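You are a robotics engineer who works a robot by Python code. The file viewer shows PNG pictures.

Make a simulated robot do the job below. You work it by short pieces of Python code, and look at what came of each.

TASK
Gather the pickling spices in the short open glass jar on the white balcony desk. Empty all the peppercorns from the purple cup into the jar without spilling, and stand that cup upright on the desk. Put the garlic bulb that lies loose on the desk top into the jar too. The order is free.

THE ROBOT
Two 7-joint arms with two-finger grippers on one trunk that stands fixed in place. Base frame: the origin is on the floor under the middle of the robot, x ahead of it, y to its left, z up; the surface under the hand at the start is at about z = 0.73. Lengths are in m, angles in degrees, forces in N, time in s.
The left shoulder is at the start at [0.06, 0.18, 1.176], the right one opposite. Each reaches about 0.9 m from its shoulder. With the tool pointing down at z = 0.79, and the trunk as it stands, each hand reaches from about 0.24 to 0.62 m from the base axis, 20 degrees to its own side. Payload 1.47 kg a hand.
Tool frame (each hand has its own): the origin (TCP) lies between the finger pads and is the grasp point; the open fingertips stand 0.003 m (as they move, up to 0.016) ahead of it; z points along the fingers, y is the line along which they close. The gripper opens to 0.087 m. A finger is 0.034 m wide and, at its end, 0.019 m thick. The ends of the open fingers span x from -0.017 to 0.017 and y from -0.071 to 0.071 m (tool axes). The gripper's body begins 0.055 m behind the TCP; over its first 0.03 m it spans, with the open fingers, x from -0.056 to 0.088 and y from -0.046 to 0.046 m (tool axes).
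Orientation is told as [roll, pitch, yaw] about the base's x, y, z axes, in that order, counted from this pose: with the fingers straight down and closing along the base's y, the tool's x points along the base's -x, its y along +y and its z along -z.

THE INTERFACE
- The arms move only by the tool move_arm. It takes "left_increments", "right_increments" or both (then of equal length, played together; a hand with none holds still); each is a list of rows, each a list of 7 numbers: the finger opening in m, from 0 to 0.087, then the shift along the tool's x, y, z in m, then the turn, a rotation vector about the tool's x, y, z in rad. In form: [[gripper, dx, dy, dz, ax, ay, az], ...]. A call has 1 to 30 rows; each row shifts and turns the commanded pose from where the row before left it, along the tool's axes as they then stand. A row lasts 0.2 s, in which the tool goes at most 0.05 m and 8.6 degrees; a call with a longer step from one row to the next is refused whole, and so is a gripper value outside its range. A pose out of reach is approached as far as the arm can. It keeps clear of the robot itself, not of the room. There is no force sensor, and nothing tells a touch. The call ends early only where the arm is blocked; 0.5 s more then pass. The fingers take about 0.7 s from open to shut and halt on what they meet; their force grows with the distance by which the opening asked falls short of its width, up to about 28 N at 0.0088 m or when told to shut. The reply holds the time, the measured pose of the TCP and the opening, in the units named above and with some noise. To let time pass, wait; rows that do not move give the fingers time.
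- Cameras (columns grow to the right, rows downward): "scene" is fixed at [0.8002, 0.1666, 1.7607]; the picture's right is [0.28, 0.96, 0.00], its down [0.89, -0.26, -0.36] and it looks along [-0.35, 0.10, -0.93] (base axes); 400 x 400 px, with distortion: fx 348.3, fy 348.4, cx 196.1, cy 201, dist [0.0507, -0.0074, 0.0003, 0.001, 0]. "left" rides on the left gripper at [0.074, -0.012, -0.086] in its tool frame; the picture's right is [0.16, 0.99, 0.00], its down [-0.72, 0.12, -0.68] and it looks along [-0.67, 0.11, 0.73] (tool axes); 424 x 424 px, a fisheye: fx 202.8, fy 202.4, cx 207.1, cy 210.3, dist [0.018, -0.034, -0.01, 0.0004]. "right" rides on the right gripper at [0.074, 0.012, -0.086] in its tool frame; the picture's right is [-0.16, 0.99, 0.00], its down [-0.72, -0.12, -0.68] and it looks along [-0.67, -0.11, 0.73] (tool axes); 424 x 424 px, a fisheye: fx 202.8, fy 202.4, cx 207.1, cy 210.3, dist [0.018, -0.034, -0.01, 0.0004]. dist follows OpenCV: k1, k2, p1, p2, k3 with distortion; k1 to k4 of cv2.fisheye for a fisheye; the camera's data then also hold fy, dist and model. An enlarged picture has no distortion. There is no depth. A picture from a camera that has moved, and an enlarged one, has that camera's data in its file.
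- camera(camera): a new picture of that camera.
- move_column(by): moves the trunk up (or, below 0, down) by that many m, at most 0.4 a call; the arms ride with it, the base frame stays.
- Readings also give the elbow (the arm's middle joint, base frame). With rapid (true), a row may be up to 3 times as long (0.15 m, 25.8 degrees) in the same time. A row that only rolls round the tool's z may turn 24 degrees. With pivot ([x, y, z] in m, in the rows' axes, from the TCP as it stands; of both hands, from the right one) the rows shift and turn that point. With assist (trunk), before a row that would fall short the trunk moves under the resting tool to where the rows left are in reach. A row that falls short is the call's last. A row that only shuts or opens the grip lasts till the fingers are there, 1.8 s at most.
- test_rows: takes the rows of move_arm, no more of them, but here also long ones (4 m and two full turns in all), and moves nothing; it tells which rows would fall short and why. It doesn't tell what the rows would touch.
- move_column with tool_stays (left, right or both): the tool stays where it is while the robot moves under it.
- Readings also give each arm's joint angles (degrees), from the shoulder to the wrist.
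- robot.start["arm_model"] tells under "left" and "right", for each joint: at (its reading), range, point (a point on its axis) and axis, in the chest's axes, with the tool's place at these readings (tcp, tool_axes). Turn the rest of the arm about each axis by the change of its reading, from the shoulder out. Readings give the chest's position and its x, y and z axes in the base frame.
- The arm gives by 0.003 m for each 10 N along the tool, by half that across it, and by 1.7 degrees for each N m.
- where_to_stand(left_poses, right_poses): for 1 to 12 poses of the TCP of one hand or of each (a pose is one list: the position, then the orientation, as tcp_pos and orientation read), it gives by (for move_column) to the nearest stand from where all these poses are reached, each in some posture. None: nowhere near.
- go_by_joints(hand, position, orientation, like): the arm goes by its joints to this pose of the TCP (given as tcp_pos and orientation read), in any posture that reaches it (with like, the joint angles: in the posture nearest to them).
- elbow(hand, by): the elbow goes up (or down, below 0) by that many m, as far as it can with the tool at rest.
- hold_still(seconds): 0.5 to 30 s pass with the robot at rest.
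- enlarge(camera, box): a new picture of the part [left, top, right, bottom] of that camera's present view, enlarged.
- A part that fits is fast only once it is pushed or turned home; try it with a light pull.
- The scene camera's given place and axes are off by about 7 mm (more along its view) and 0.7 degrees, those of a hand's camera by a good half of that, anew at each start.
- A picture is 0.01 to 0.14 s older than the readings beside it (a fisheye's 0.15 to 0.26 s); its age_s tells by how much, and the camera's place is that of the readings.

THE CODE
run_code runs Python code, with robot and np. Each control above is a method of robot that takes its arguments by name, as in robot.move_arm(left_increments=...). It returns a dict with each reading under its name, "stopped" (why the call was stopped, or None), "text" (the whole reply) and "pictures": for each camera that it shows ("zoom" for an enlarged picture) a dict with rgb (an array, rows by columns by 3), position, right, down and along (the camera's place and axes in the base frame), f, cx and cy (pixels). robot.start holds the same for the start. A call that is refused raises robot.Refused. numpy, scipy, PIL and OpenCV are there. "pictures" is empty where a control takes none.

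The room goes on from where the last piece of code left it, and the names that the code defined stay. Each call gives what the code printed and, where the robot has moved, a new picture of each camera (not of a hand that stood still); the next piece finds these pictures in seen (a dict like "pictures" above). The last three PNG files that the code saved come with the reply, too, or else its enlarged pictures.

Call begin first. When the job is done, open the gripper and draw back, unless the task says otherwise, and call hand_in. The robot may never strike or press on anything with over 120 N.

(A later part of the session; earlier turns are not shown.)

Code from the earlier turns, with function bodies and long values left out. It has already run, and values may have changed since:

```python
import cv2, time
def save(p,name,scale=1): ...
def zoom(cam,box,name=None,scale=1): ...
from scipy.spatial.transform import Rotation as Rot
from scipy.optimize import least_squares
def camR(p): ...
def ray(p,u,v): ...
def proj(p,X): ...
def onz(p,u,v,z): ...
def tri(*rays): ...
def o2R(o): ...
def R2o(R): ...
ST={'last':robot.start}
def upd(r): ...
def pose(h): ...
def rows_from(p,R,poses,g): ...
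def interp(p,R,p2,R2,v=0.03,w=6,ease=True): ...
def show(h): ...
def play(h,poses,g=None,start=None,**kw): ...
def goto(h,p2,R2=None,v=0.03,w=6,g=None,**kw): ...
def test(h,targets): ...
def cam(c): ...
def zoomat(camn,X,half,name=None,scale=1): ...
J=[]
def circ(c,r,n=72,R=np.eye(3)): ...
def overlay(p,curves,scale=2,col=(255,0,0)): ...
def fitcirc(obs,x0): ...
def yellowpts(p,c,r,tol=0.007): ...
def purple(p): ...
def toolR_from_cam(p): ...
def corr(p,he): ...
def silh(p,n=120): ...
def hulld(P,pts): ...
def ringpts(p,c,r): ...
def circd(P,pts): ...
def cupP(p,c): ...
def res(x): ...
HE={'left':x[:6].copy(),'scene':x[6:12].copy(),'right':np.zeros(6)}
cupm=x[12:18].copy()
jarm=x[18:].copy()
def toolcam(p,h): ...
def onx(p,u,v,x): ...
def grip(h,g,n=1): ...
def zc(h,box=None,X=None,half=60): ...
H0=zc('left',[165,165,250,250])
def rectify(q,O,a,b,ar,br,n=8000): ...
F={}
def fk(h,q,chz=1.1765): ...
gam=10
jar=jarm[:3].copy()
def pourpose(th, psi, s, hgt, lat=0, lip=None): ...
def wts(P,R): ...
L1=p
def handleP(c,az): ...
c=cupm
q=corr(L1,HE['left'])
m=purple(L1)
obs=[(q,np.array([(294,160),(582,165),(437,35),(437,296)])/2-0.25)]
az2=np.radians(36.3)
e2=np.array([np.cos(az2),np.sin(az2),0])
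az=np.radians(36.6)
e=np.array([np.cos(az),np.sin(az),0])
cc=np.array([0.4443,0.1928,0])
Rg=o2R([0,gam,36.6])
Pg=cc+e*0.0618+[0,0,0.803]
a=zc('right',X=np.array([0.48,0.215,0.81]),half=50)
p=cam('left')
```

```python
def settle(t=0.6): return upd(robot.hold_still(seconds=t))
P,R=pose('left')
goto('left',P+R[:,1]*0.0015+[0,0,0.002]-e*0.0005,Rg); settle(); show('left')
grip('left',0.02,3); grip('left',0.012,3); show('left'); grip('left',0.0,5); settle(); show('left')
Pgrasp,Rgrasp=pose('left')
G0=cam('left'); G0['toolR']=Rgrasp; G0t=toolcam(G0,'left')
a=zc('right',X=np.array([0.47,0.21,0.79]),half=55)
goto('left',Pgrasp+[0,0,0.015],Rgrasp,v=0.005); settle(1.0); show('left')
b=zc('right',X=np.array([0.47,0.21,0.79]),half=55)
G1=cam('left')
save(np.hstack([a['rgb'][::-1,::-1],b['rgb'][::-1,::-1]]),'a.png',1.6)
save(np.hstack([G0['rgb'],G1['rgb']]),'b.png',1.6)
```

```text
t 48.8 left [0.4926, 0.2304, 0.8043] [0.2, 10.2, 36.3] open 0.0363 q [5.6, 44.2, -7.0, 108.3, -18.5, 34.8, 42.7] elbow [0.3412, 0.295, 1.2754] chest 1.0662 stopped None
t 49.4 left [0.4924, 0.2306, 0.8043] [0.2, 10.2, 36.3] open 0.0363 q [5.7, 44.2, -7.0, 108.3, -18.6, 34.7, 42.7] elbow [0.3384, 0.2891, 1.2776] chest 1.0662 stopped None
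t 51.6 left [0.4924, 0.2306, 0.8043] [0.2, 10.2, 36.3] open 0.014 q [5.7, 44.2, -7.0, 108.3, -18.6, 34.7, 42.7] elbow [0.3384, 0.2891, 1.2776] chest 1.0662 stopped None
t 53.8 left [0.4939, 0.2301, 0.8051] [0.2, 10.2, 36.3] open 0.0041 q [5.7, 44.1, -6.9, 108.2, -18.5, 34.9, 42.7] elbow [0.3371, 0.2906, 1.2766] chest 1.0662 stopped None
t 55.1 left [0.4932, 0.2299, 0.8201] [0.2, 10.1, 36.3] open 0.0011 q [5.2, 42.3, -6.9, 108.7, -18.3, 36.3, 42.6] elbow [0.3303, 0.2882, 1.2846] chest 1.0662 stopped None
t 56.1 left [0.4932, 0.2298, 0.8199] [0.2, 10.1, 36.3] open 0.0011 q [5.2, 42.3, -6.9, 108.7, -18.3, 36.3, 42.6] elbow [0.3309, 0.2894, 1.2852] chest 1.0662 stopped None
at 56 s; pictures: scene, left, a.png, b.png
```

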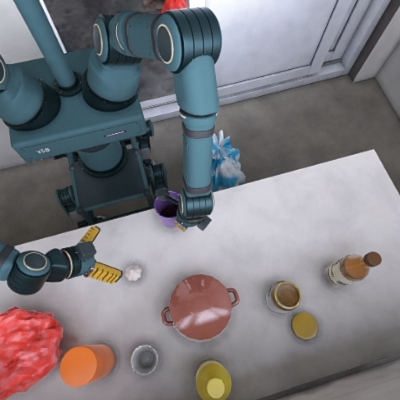

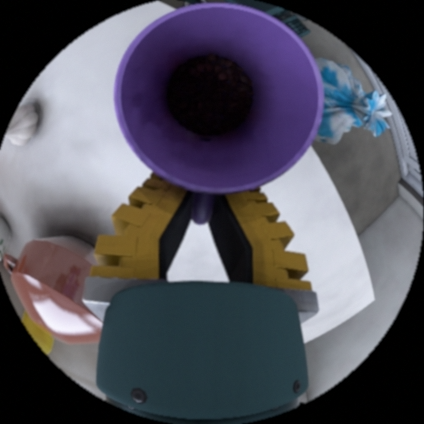

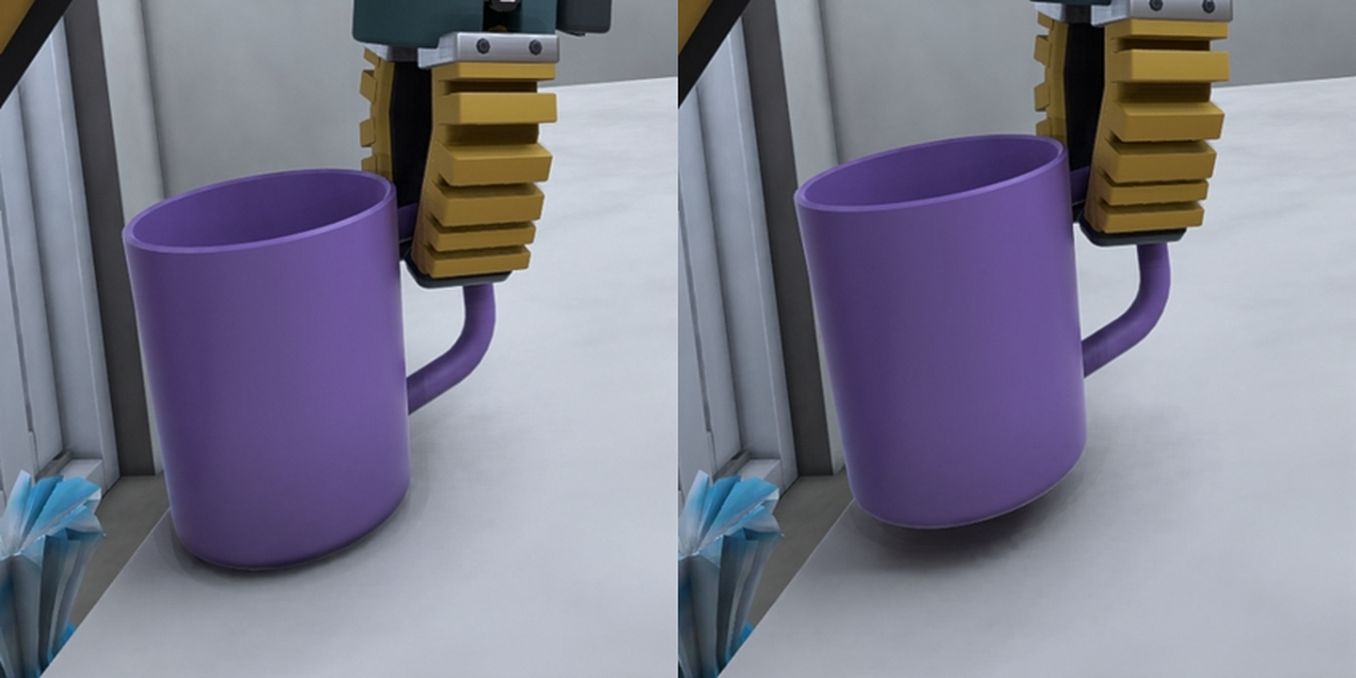

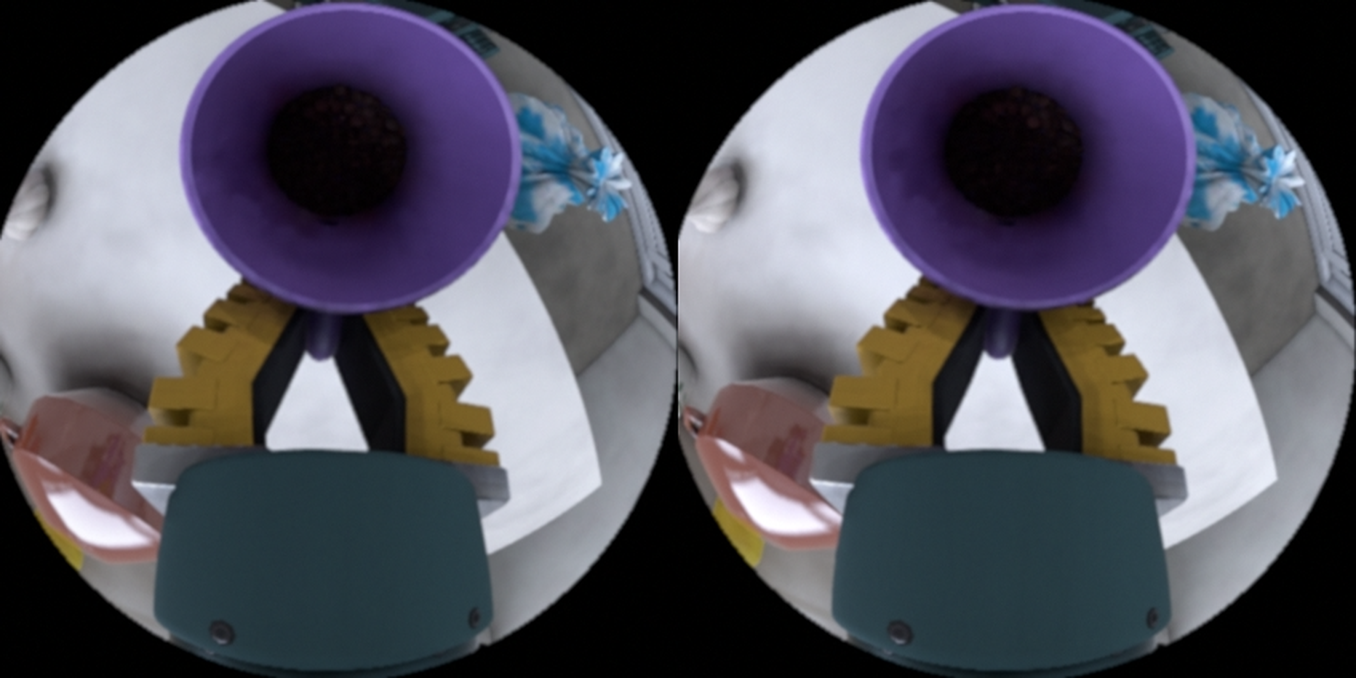

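```python
CAMT={k_:G0t[k_] for k_ in ('position','right','down','along')}
def tcam(p):
    q=dict(p); q.update(CAMT); return q
RC=0.0418
def rimedge(p,cen,nrm_):
    # outer edge points of the purple rim in the hand camera (tool frame)
    q=tcam(p); im=p['rgb'].astype(np.float32)
    pu=(im[...,2]-im[...,1])/(im.sum(2)+30)+0.5*(im[...,0]-im[...,1])/(im.sum(2)+30)
    u=np.cross([0,1,0],nrm_); u/=np.linalg.norm(u); w=np.cross(nrm_,u); out=[]
    for t in np.linspace(0,2*np.pi,90,endpoint=False):
        rs=np.linspace(RC-0.005,RC+0.005,41); X=cen+rs[:,None]*(np.cos(t)*u+np.sin(t)*w)
        uv=proj(q,X).astype(np.float32)
        if uv[:,1].min()<1 or np.hypot(*(uv-[207,210]).T).max()>216: continue
        y=cv2.remap(pu,uv[None,:,0],uv[None,:,1],cv2.INTER_LINEAR)[0]
        hi=y[:12].mean(); lo=y[-8:].mean()
        if hi<0.08 or hi-lo<0.06: continue
        g=-np.gradient(np.convolve(y,np.ones(5)/5,'same'))[3:-3]; i=g.argmax(); w_=np.clip(g-0.5*g[i],0,None)
        out.append((uv[3:-3]*w_[:,None]).sum(0)/w_.sum())
    return np.array(out)
def rimcirc(cen,n,r=None,N=72):
    u=np.cross([0,1,0],n); u/=np.linalg.norm(u); w=np.cross(n,u)
    return circ(cen,RC if r is None else r,N,np.c_[u,w,n])
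def nvec(a,b): return Rot.from_euler('yx',[a,b],degrees=True).apply([0,0,-1.])
CUPT=np.r_[Rgrasp.T@(cc+[0,0,0.824]-Pgrasp),-10,0]
def track(p,x0=None,pr=True):
    x=CUPT.copy() if x0 is None else x0.copy()
    for it in range(2):
        pts=rimedge(p,x[:3],nvec(*x[3:]))
        s=least_squares(lambda x:np.r_[hulld(proj(tcam(p),rimcirc(x[:3],nvec(*x[3:]),N=180)),pts)],x,x_scale=[.001]*3+[1,1],loss='soft_l1',f_scale=0.5); x=s.x
    if pr: print('rim centre',x[:3],'tilt',x[3:].round(1),'n',len(pts),'rms',np.std(s.fun).round(2))
    return x
print(CUPT,nvec(-10,0),Rgrasp.T@[0,0,1])
track(G0); track(G1)
for i in range(2):
    settle(2); G2=cam('left'); x=track(G2); print(ST['last']['left_opening'])
save(overlay(tcam(G2),[rimcirc(x[:3],nvec(*x[3:]))],2),'a.png')
```

```text
[  0.0644  -0.0007  -0.0076 -10.       0.    ] [ 0.1736  0.     -0.9848] [ 0.1771  0.0034 -0.9842]
rim centre [ 0.0642  0.0037 -0.0095] tilt [-6.7  6.9] n 77 rms 1.09
rim centre [ 0.0642  0.0036 -0.0079] tilt [-6.8  7. ] n 78 rms 1.02
rim centre [ 0.0643  0.0038 -0.0078] tilt [-7.2  7.4] n 78 rms 1.05
0.0011
rim centre [ 0.0645  0.0038 -0.0076] tilt [-7.8  7.8] n 79 rms 1.12
0.0011
at 60 s; pictures: scene, a.png
```

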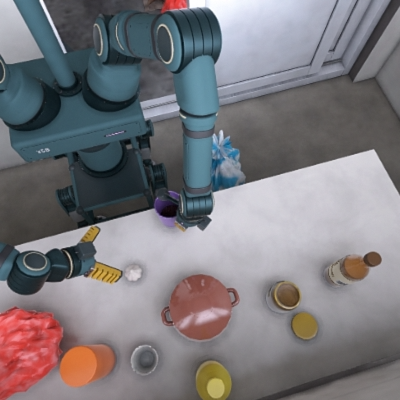

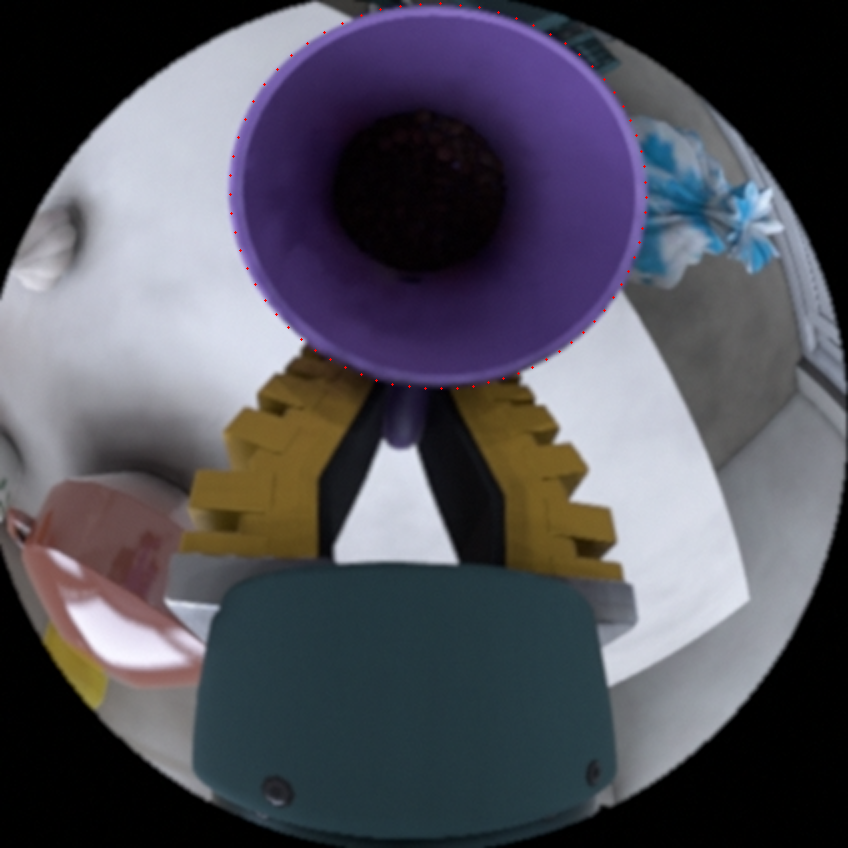

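```python
def track(p,pr=True):
    x=CUPT.copy()
    for it in range(2):
        pts=rimedge(p,x[:3],nvec(*x[3:]))
        s=least_squares(lambda y:np.r_[hulld(proj(tcam(p),rimcirc(y,nvec(*x[3:]),N=180)),pts)],x[:3],x_scale=[.001]*3,loss='soft_l1',f_scale=0.5); x[:3]=s.x
    if pr: print('rim centre',x[:3],'n',len(pts),'rms',np.std(s.fun).round(2))
    return x
track(G0);track(G1);track(G2)
goto('left',Pgrasp+[0,0,0.06],Rgrasp,v=0.01); settle(); track(cam('left'))
p=cam('right')
pc=np.array([0.727,0.2014,0])
save(overlay(p,[circ(pc+[0,0,z],r) for z,r in [(0.73,0.06),(0.78,0.085),(0.80,0.085),(0.83,0.02)]],2)[::-1,::-1],'a.png')
```

```text
rim centre [ 0.0651  0.0011 -0.0084] n 78 rms 1.21
rim centre [ 0.0651  0.0011 -0.0068] n 79 rms 1.19
rim centre [ 0.0649  0.0011 -0.0063] n 78 rms 1.1
t 61.8 left [0.4928, 0.2294, 0.8639] [0.2, 10.1, 36.3] open 0.0011 q [3.6, 36.7, -6.4, 109.6, -17.3, 41.3, 42.5] elbow [0.3066, 0.2881, 1.3109] chest 1.0662 stopped None
rim centre [ 0.0649  0.0011 -0.0052] n 79 rms 1.08
at 62 s; pictures: scene, left, a.png
```

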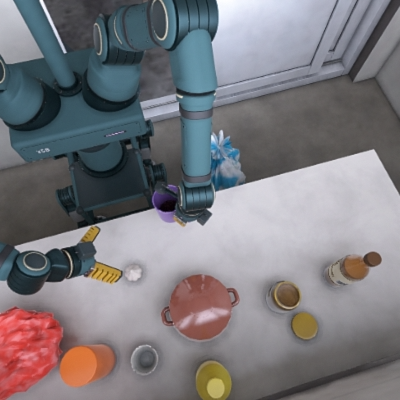

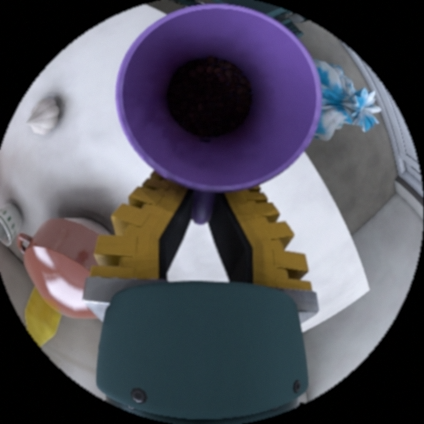

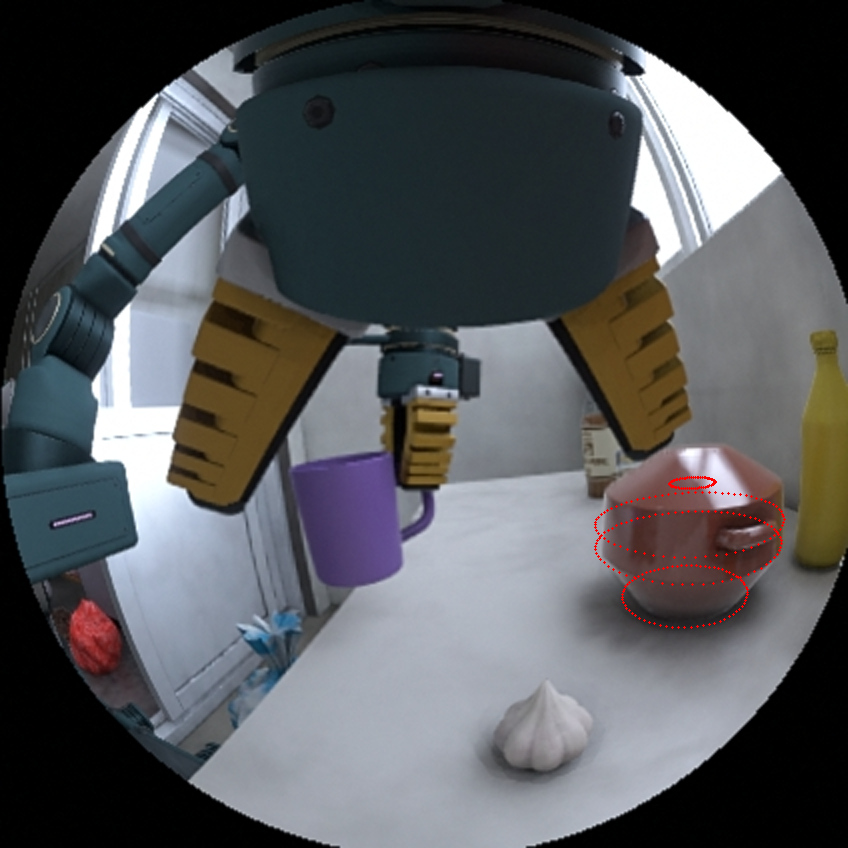

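```python
CUPT=track(cam('left'))
goto('left',[0.58,0.36,0.93],o2R([0,gam-35,22]),v=0.02,w=4); settle(0.5)
pL=cam('left'); CUPT=track(pL)
test('right',[([0.62,0.08,0.95],[0,-45,85]),([0.71,0.19,0.93],[0,-45,72])])
goto('right',[0.62,0.08,0.96],[0,-45,85]); goto('right',[0.71,0.19,0.935],[0,-45,72]); settle(0.6)
pL=cam('left'); CUPT=track(pL)
RJ=zc('right',X=jar+[0,0,0.0],half=42)
sj2=zoom('scene',[253,265,320,332])
save(np.hstack([overlay(RJ,[circ(jar,jarm[3])],2)[::-1,::-1],np.pad(overlay(corr(sj2,HE['scene']),[circ(jar,jarm[3])],2),((0,48),(0,0),(0,0)))]),'a.png')
```

```text
rim centre [ 0.0649  0.0011 -0.0052] n 79 rms 1.06
t 65.4 left [0.5806, 0.3618, 0.9305] [-0.1, -25.2, 22.3] open 0.0011 q [1.7, 28.8, -18.2, 108.3, -42.5, 16.6, 40.7] elbow [0.2633, 0.3001, 1.3435] chest 1.066 stopped None
rim centre [ 0.0639  0.0009 -0.0023] n 83 rms 0.9
every row is in reach
t 67.7 right [0.621, 0.0804, 0.9591] [0.6, -44.9, 85.1] open 0.0869 q [13.2, 59.3, 42.3, 85.3, -19.1, 37.1, -61.9] elbow [0.3836, -0.2805, 1.2012] chest 1.066 stopped None
t 69.5 right [0.7098, 0.1903, 0.9348] [0.0, -44.9, 71.9] open 0.0869 q [-6.6, 74.3, 32.6, 55.1, -19.8, 36.0, -48.8] elbow [0.4136, -0.1438, 1.1504] chest 1.066 stopped None
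rim centre [ 0.0638  0.0009 -0.0021] n 82 rms 0.72
at 70 s; pictures: scene, right, left, a.png
```

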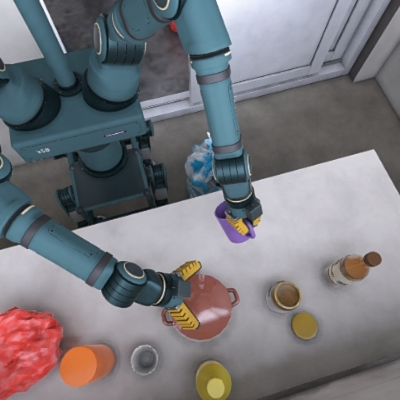

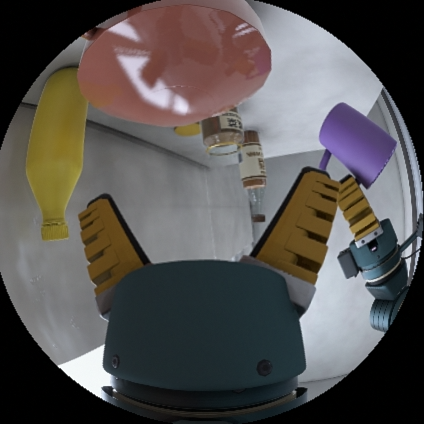

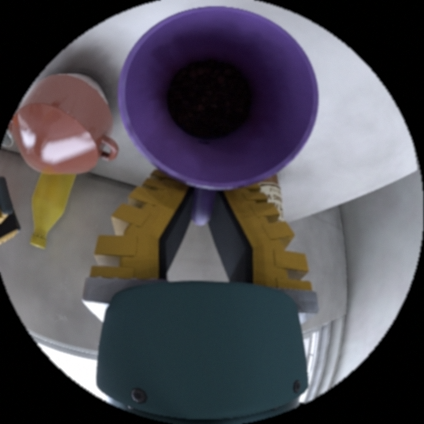

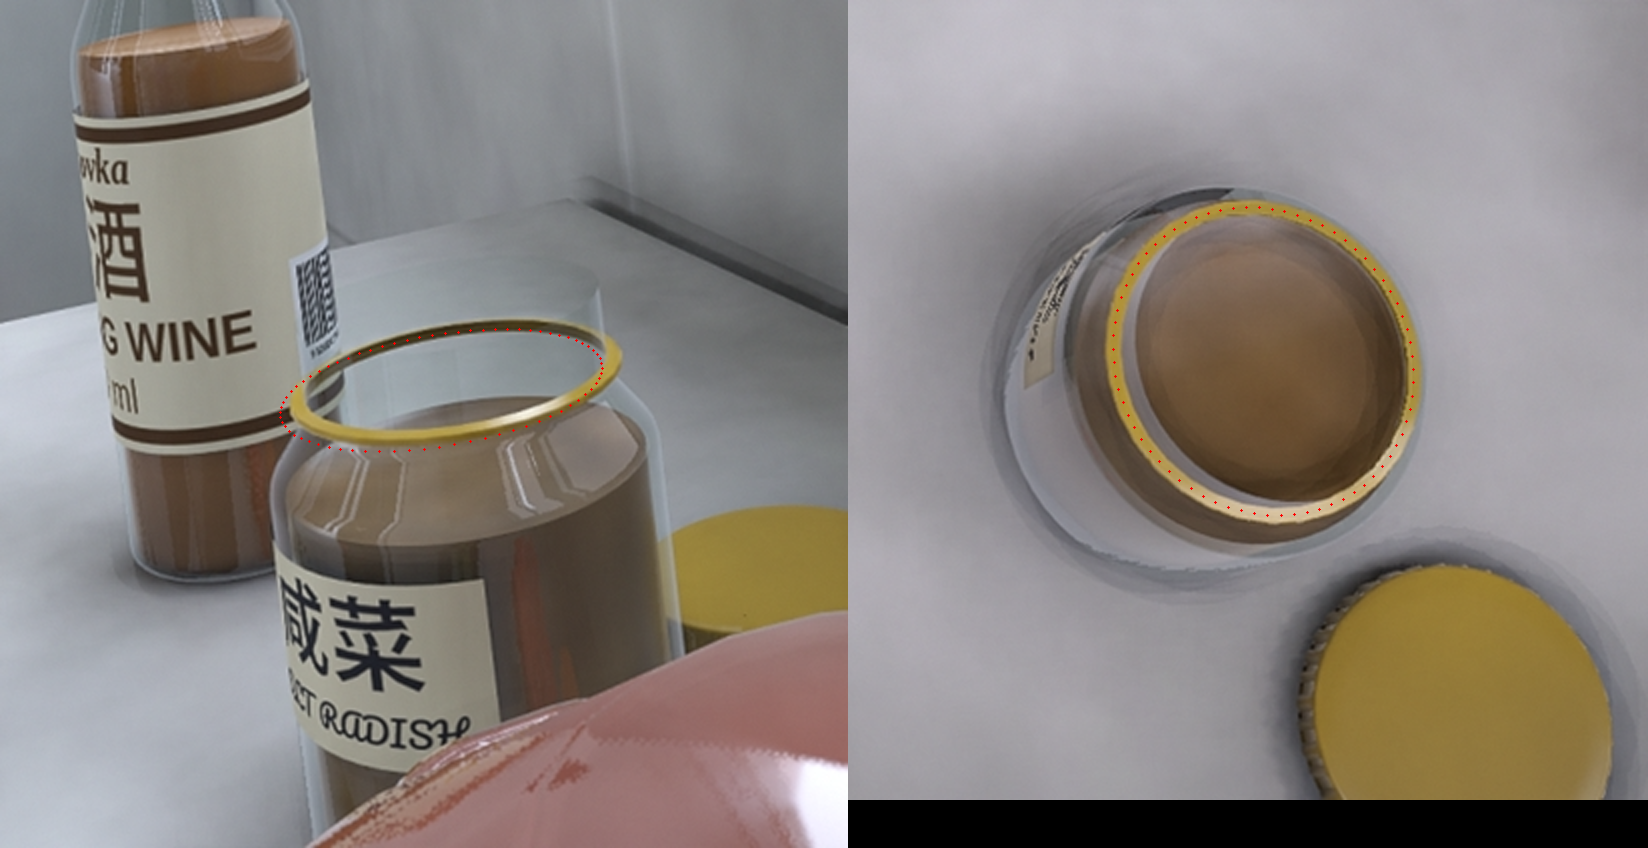

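```python
P,R=pose('left')
a=zc('scene',X=P+[0,0,-0.01],half=30); b=zc('left',[150,150,260,260]); c_=zc('right',X=P+[0,0,-0.02],half=45)
save(np.hstack([np.pad(a['rgb'],((0,24),(0,0),(0,0))),(255*(b['rgb']/255.)**0.6).astype(np.uint8),c_['rgb'][::-1,::-1]]),'a.png',1.5)
def enh(im,s=25,k=4):
    f=im.astype(np.float32); f=cv2.GaussianBlur(f,(0,0),1.0); return (128+k*(f-cv2.GaussianBlur(f,(0,0),s))).clip(0,255).astype(np.uint8)
# right camera correction from the ring (rotation only)
pts=ringpts(RJ,jar+[0.003,-0.001,0.002],0.0323); print(len(pts))
s=least_squares(lambda y:np.r_[hulld(proj(corr(RJ,y),circ(jar,jarm[3])),pts),y[:3]/0.007,y[3:]/0.003],np.zeros(6),x_scale=.001,loss='soft_l1'); print(s.x); HE['right']=s.x
ims=[]
for p,h in ((RJ,'right'),(J[0],'left'),(J[1],'left')):
    q=corr(p,HE[h]); q['rgb']=enh(p['rgb'],12,5)
    ims.append(overlay(q,[circ(jar,jarm[3],36),circ(jar+[0,0,0.014],0.0305,36)],2)[::-1,::-1][150:650,100:750] if h=='right' else overlay(q,[circ(jar,jarm[3],36),circ(jar+[0,0,0.014],0.0305,36)],2)[::-1,::-1][50:550,120:720])
save(np.hstack(ims),'b.png')
```

```text
36
[-0.0004 -0.0023 -0.0058  0.0041  0.0019 -0.0027]
at 70 s; pictures: a.png, b.png
```

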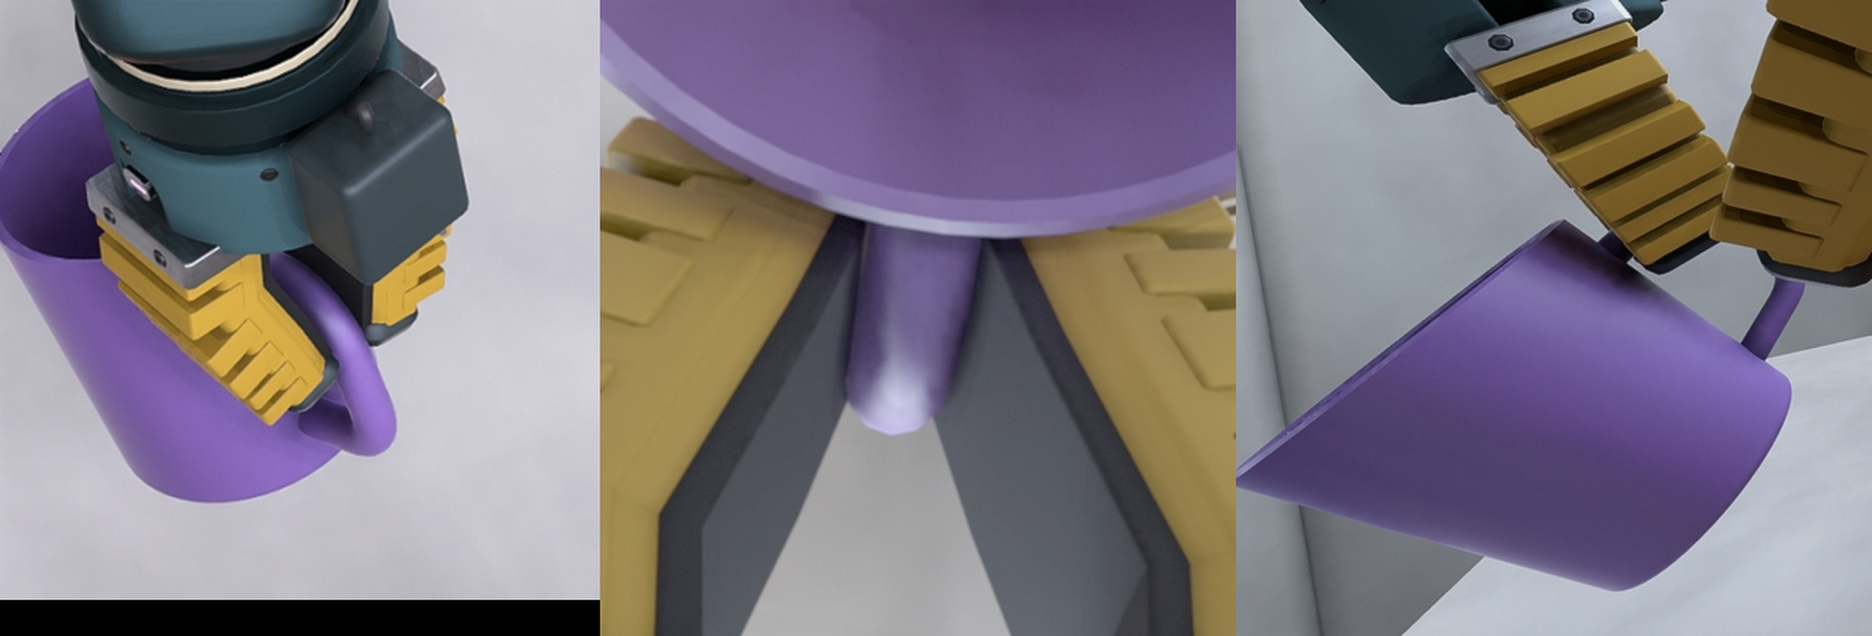

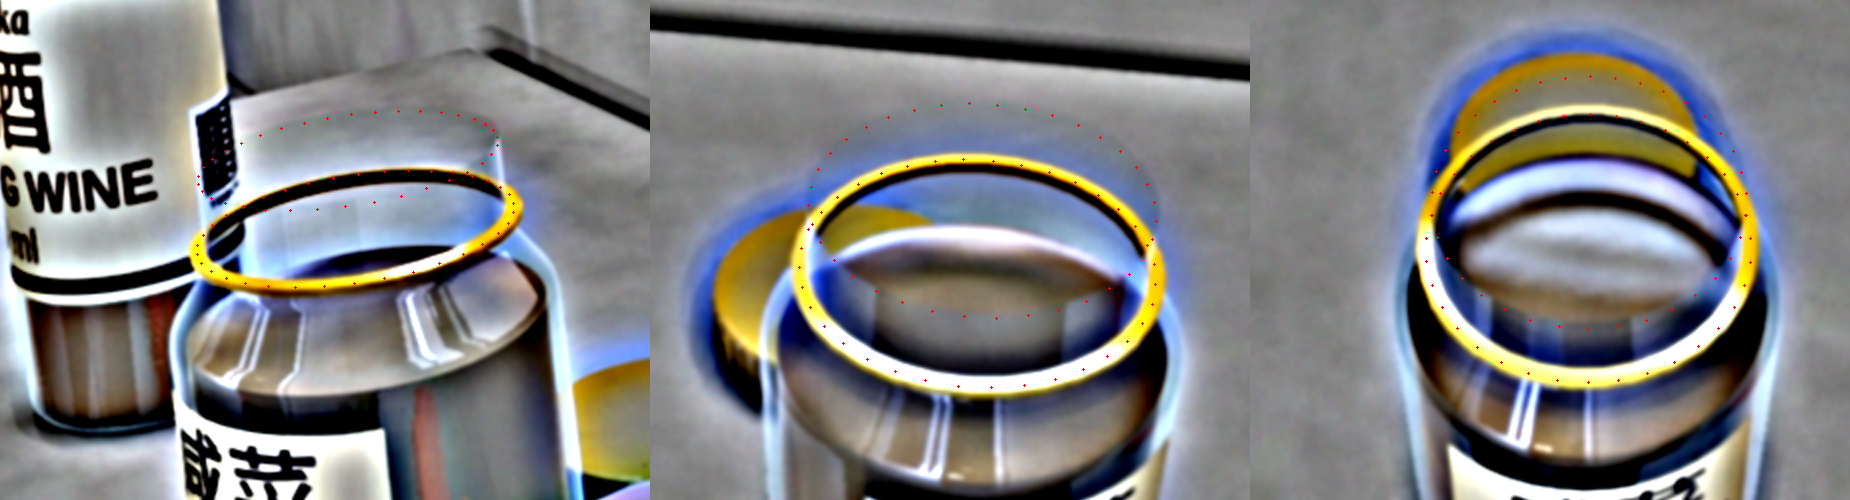

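```python
rim=jar+[0,0,0.014]
# cup model in its own frame: origin rim centre, z up, x from handle to lip
def cuppts(N=72): return np.vstack([circ([0,0,0],0.0415,N),circ([0,0,-0.090],0.0360,N),circ([0,0,-0.096],0.032,N)])
def handlec():
    pts=[(r,-0.0165) for r in np.linspace(0.042,0.058,5)]+[(0.058+0.0142*np.sin(t),-0.0307+0.0142*np.cos(t)) for t in np.linspace(0,np.pi/2,6)]+[(0.0722,z) for z in np.linspace(-0.035,-0.055,4)]
    return np.array([[-r,0,z] for r,z in pts])
def cupR(x):  # cup axes in tool frame ; x[3]=effective gamma, x[4]=swing about tool x
    return Rot.from_euler('yx',[-x[3],x[4]],degrees=True).as_matrix()@np.diag([1.,-1,-1])
def c2t(x,X): return X@cupR(x).T+x[:3]
def fitcup(pl,others,x0,pr=True):
    P,R=pose('left'); x=x0.copy()
    sil=[]
    for q in others:
        s_=silh(q,150); W=q['rgb'].shape[0]; s_=s_[(s_.min(1)>2)&(s_.max(1)<W-3)]; sil.append(s_)
    for it in range(2):
        pts=rimedge(pl,x[:3],cupR(x)[:,2])
        def f(y):
            out=list(hulld(proj(tcam(pl),c2t(y,circ([0,0,0],RC,180))),pts)*0.7)
            for q,s_ in zip(others,sil):
                out+=list(0.6*hulld(proj(q,c2t(y,cuppts())@R.T+P),s_))
            return np.array(out)
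        s=least_squares(f,x,x_scale=[.001]*3+[1,1],loss='cauchy',f_scale=0.8); x=s.x
    if pr: print('cup in hand',x[:3],x[3:].round(1))
    return x
P,R=pose('left')
qr=corr(zc('right',X=P+[0,0,-0.05],half=55),HE['right']); qs=corr(zoomat('scene',P+[0,0,-0.04],34),HE['scene'])
XC=fitcup(cam('left'),[qr,qs],np.r_[CUPT[:3],15,0])
print(c2t(XC,handlec()))
W=lambda X:c2t(XC,X)@R.T+P
ridge=np.array([[x,0,0] for x in np.linspace(-0.017,0.017,8)])@R.T+P
save(np.hstack([overlay(qr,[W(cuppts()),W(handlec()),ridge],2)[::-1,::-1],np.pad(overlay(qs,[W(cuppts()),W(handlec()),ridge],2),((0,48),(0,0),(0,0)))]),'a.png')
```

```text
cup in hand [ 0.0658  0.0013 -0.002 ] [15.2  1.7]
[[ 0.0209  0.0012  0.003 ]
 [ 0.017   0.0012  0.0019]
 [ 0.0132  0.0012  0.0009]
 [ 0.0093  0.0013 -0.0002]
 [ 0.0055  0.0013 -0.0012]
 [ 0.0055  0.0013 -0.0012]
 [ 0.001   0.0013 -0.0017]
 [-0.0033  0.0013 -0.0008]
 [-0.0072  0.0012  0.0014]
 [-0.0101  0.0011  0.0047]
 [-0.012   0.001   0.0088]
 [-0.0131  0.0009  0.0129]
 [-0.0148  0.0007  0.0194]
 [-0.0166  0.0005  0.0258]
 [-0.0183  0.0003  0.0322]]
at 70 s; pictures: a.png
```

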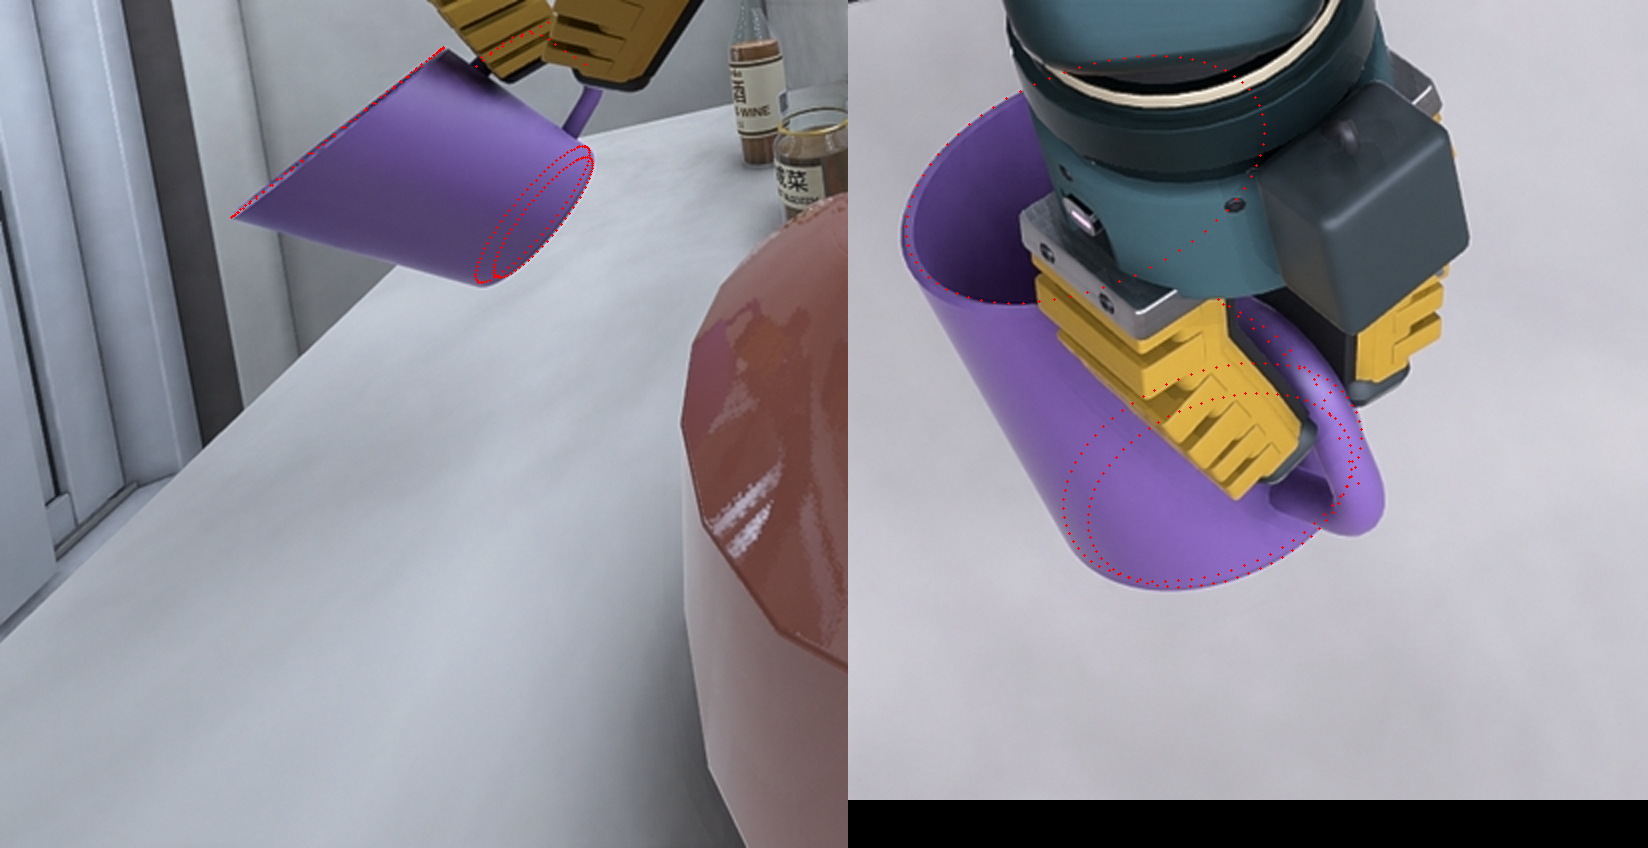

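```python
ims=[]
for p in (F[0.0],F[0.01],G0,cam('left')):
    q=tcam(p); q['rgb']=(255*(p['rgb']/255.)**0.6).astype(np.uint8)
    ims.append(rectify(q,np.array([0.017,0,0]),np.array([0,1.,0]),np.array([0,0,1.]),(-0.045,0.045),(-0.06,0.02),5000))
save(np.hstack(ims),'a.png')
b=zc('left',[165,45,255,135])
save((255*(b['rgb']/255.)**0.45).astype(np.uint8),'b.png',1.5)
```

```text
at 70 s; pictures: a.png, b.png
```

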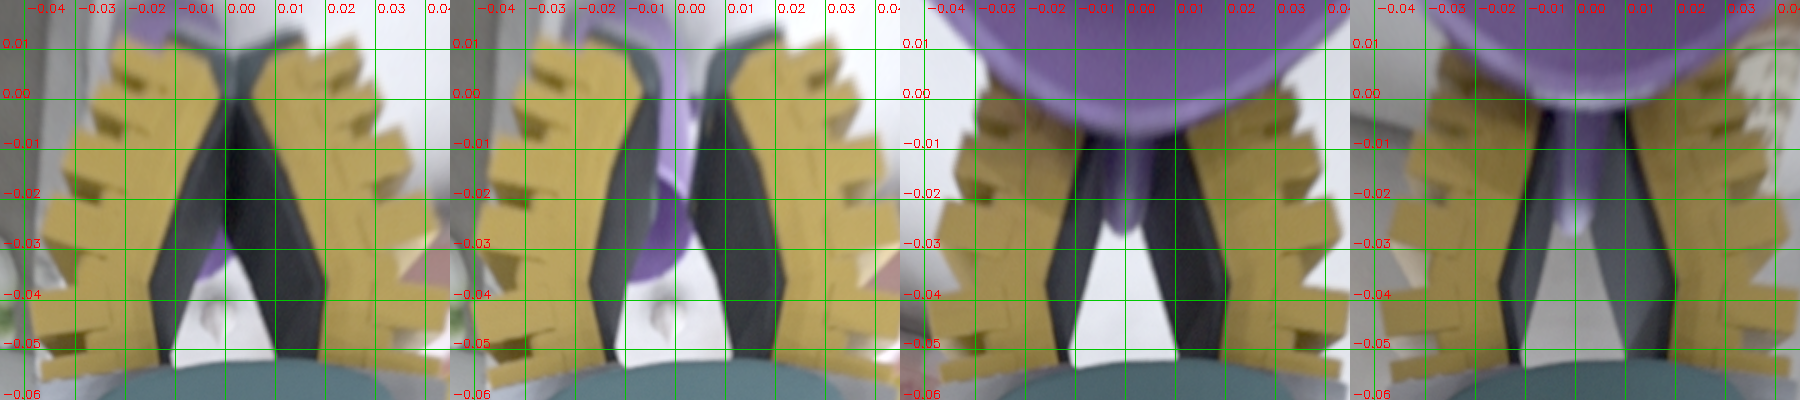

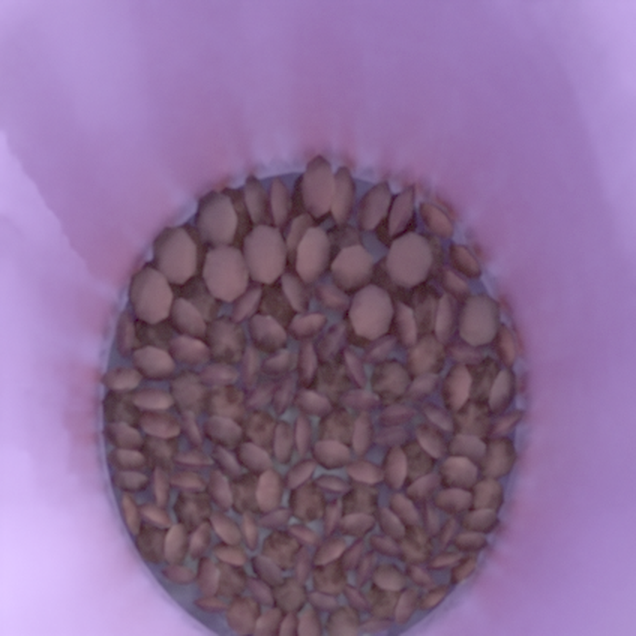

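```python
def track2(p=None,pr=True):
    # rim centre from the hand camera; effective gamma from rotation about the pinch
    global XC
    if p is None: p=cam('left')
    x=XC.copy()
    for it in range(3):
        pts=rimedge(p,x[:3],cupR(x)[:,2])
        s=least_squares(lambda y:hulld(proj(tcam(p),c2t(np.r_[y,x[3:]],circ([0,0,0],RC,180))),pts),x[:3],x_scale=[.001]*3,loss='soft_l1',f_scale=0.5)
        x[:3]=s.x; x[3]=REF[3]+np.degrees(np.arctan2(x[2],x[0])-np.arctan2(REF[2],REF[0]))
    XC=x
    if pr: print('cup in hand',x[:3],'gamma',x[3].round(1),'n',len(pts),'rms',np.std(s.fun).round(2),'open',ST['last']['left_opening'])
    return x
REF=XC.copy(); x=track2(); REF[:3]=x[:3]; XC[3]=REF[3]; XC[4]=REF[4]=0; track2()
def cupworld():
    P,R=pose('left'); return R@XC[:3]+P,R@cupR(XC)
def tool_for_cup(cen,yaw):
    R=o2R([0,XC[3],yaw]); return np.array(cen)-R@XC[:3],R
goto('left',*tool_for_cup([0.51,0.335,0.85],22),v=0.015,w=3); settle(0.5); track2()
print(cupworld())
goto('left',*tool_for_cup([0.51,0.335,0.828],22),v=0.007,w=3); settle(0.5); track2(); print(cupworld())
a=zc('scene',X=np.array([0.52,0.34,0.79]),half=34); save(a,'a.png',1.5)
```

```text
cup in hand [ 0.0658  0.0015 -0.002 ] gamma 15.1 n 84 rms 0.85 open 0.0011
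cup in hand [ 0.0659  0.0009 -0.0018] gamma 15.3 n 84 rms 0.83 open 0.0011
t 74.1 left [0.5684, 0.3567, 0.8315] [0.0, 15.1, 21.8] open 0.0014 q [19.6, 50.5, -0.4, 78.3, -20.0, 61.5, 15.6] elbow [0.346, 0.3459, 1.2213] chest 1.066 stopped None
cup in hand [0.0666 0.001  0.0012] gamma 17.9 n 87 rms 0.99 open 0.0014
(array([0.5081, 0.3336, 0.8474]), array([[-0.9267,  0.373 , -0.0457],
       [-0.3725, -0.9278, -0.0184],
       [-0.0493,  0.    ,  0.9988]]))
t 76.1 left [0.5699, 0.3581, 0.8083] [-0.3, 18.2, 21.9] open 0.0014 q [20.5, 54.6, -0.4, 74.2, -19.2, 64.2, 14.5] elbow [0.3558, 0.3482, 1.1974] chest 1.066 stopped None
cup in hand [0.0665 0.001  0.0014] gamma 18.1 n 87 rms 0.82 open 0.0014
(array([0.5102, 0.3354, 0.8277]), array([[-0.9272,  0.3745,  0.0002],
       [-0.3745, -0.9272,  0.0054],
       [ 0.0022,  0.005 ,  1.    ]]))
at 77 s; pictures: scene, left, a.png
```

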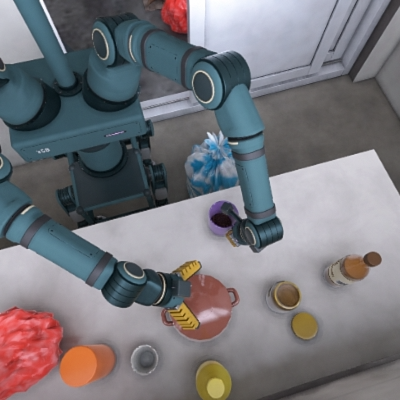

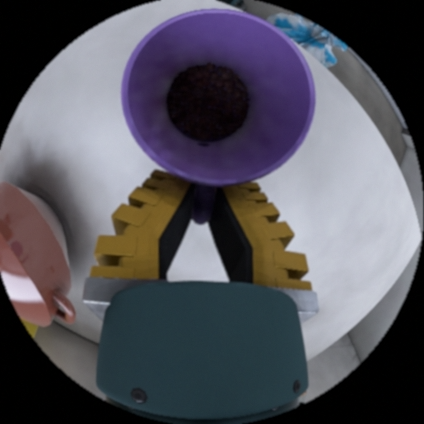

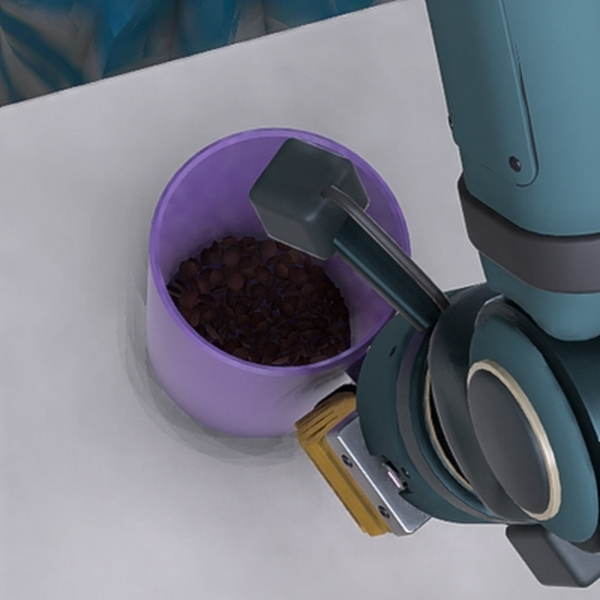

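```python
P,R=pose('left')
goto('left',P-[0,0,0.0045],R,v=0.003); settle(0.5); track2(); print(cupworld()[0]); show('left')
grip('left',0.01,3); grip('left',0.03,4); settle(0.5); show('left')
p=cam('left'); track2(p); print(cupworld())
P,R=pose('left')
qs=corr(zoomat('scene',cupworld()[0]-[0,0,0.04],34),HE['scene'])
cw=cupworld()[0]
save(np.hstack([rectify(tcam(p),np.array([0.0,0,0]),np.array([0,1.,0]),np.array([1,0,0.]),(-0.04,0.04),(-0.05,0.05),8000),overlay(qs,[circ(cw,0.0415)],2)]),'a.png')
```

```text
t 77.4 left [0.5693, 0.3573, 0.8054] [-0.3, 18.2, 21.9] open 0.0044 q [20.6, 55.0, -0.4, 74.1, -19.2, 64.0, 14.4] elbow [0.3585, 0.3476, 1.1938] chest 1.0661 stopped None
cup in hand [ 0.0662  0.0011 -0.    ] gamma 16.9 n 87 rms 0.8 open 0.0044
[0.5106 0.3349 0.8261]
t 77.9 left [0.5693, 0.3573, 0.8054] [-0.3, 18.2, 21.9] open 0.0044 q [20.6, 55.0, -0.4, 74.1, -19.2, 64.0, 14.4] elbow [0.3585, 0.3476, 1.1938] chest 1.066 stopped None
t 80.8 left [0.5678, 0.3568, 0.804] [-0.3, 18.2, 21.9] open 0.0315 q [20.7, 55.0, -0.5, 74.3, -19.3, 63.7, 14.4] elbow [0.3604, 0.3467, 1.1955] chest 1.066 stopped None
cup in hand [0.0701 0.0001 0.0004] gamma 17.2 n 78 rms 0.98 open 0.0315
(array([0.5059, 0.332 , 0.8255]), array([[-0.9271,  0.3745,  0.0143],
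       [-0.3744, -0.9272,  0.0111],
       [ 0.0174,  0.005 ,  0.9998]]))
at 81 s; pictures: scene, left, a.png
```

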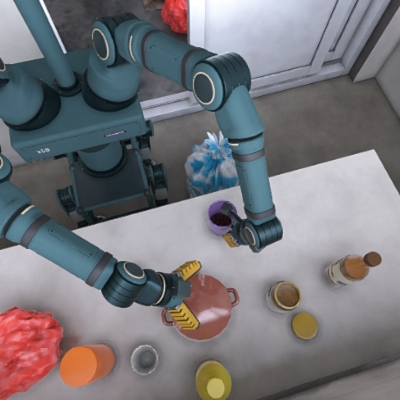

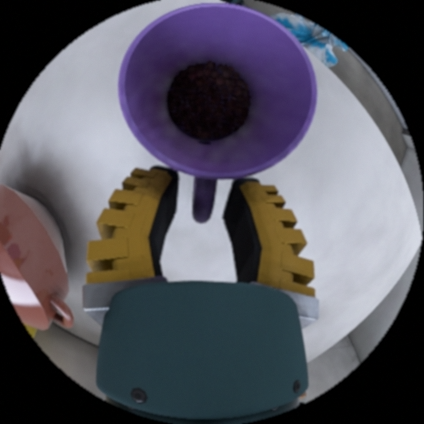

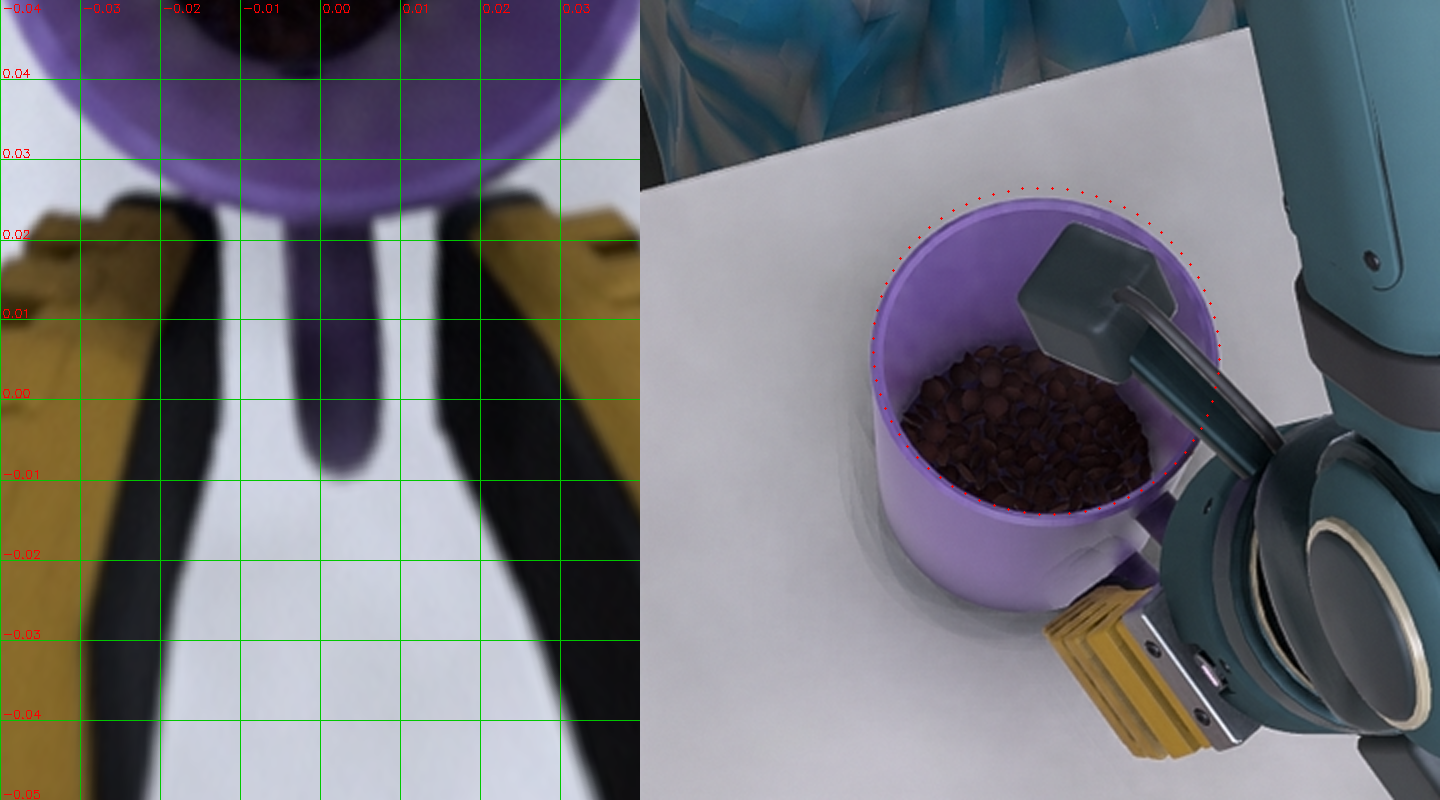

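```python
P,R=pose('left')
goto('left',P+[0.01,0.004,0.06],R,v=0.015); grip('left',0.008,5); settle(0.5); show('left')
b=zc('left',[165,160,245,240]); bt=toolcam(b,'left')
b2=dict(bt); b2['rgb']=(255*(b['rgb']/255.)**0.5).astype(np.uint8)
im=overlay(b2,[np.array([[x,y,z] for y in (-0.004,0.004) for z in np.arange(-0.02,0.0201,0.005)]) for x in (0.015,)],2)
for x in (0.015,-0.015):
    for z in np.arange(-0.01,0.0201,0.005):
        u,v=proj(b2,[x,0.001,z])[0]*2; cv2.putText(im,'%d'%round(z*1000),(int(u)-8,int(v)+4),0,0.45,(0,160,0) if x>0 else (0,0,255),1)
save(im,'a.png')
P,R=pose('left')
a=zc('right',X=P,half=30); q=corr(a,HE['right'])
save(overlay(q,[np.array([[x,0,z] for z in (0,0.005,0.01,0.015) for x in (-0.017,0,0.017)])@R.T+P],2)[::-1,::-1],'b.png')
```

```text
t 82.4 left [0.5788, 0.3606, 0.8645] [-0.3, 18.2, 21.9] open 0.0315 q [19.0, 50.4, -0.1, 72.6, -18.2, 70.2, 14.0] elbow [0.3471, 0.342, 1.2249] chest 1.066 stopped None
t 84.5 left [0.5788, 0.3605, 0.8645] [-0.3, 18.2, 21.9] open 0.0092 q [19.0, 50.4, -0.1, 72.6, -18.2, 70.2, 14.0] elbow [0.3471, 0.342, 1.2249] chest 1.066 stopped None
at 85 s; pictures: scene, left, a.png, b.png
```

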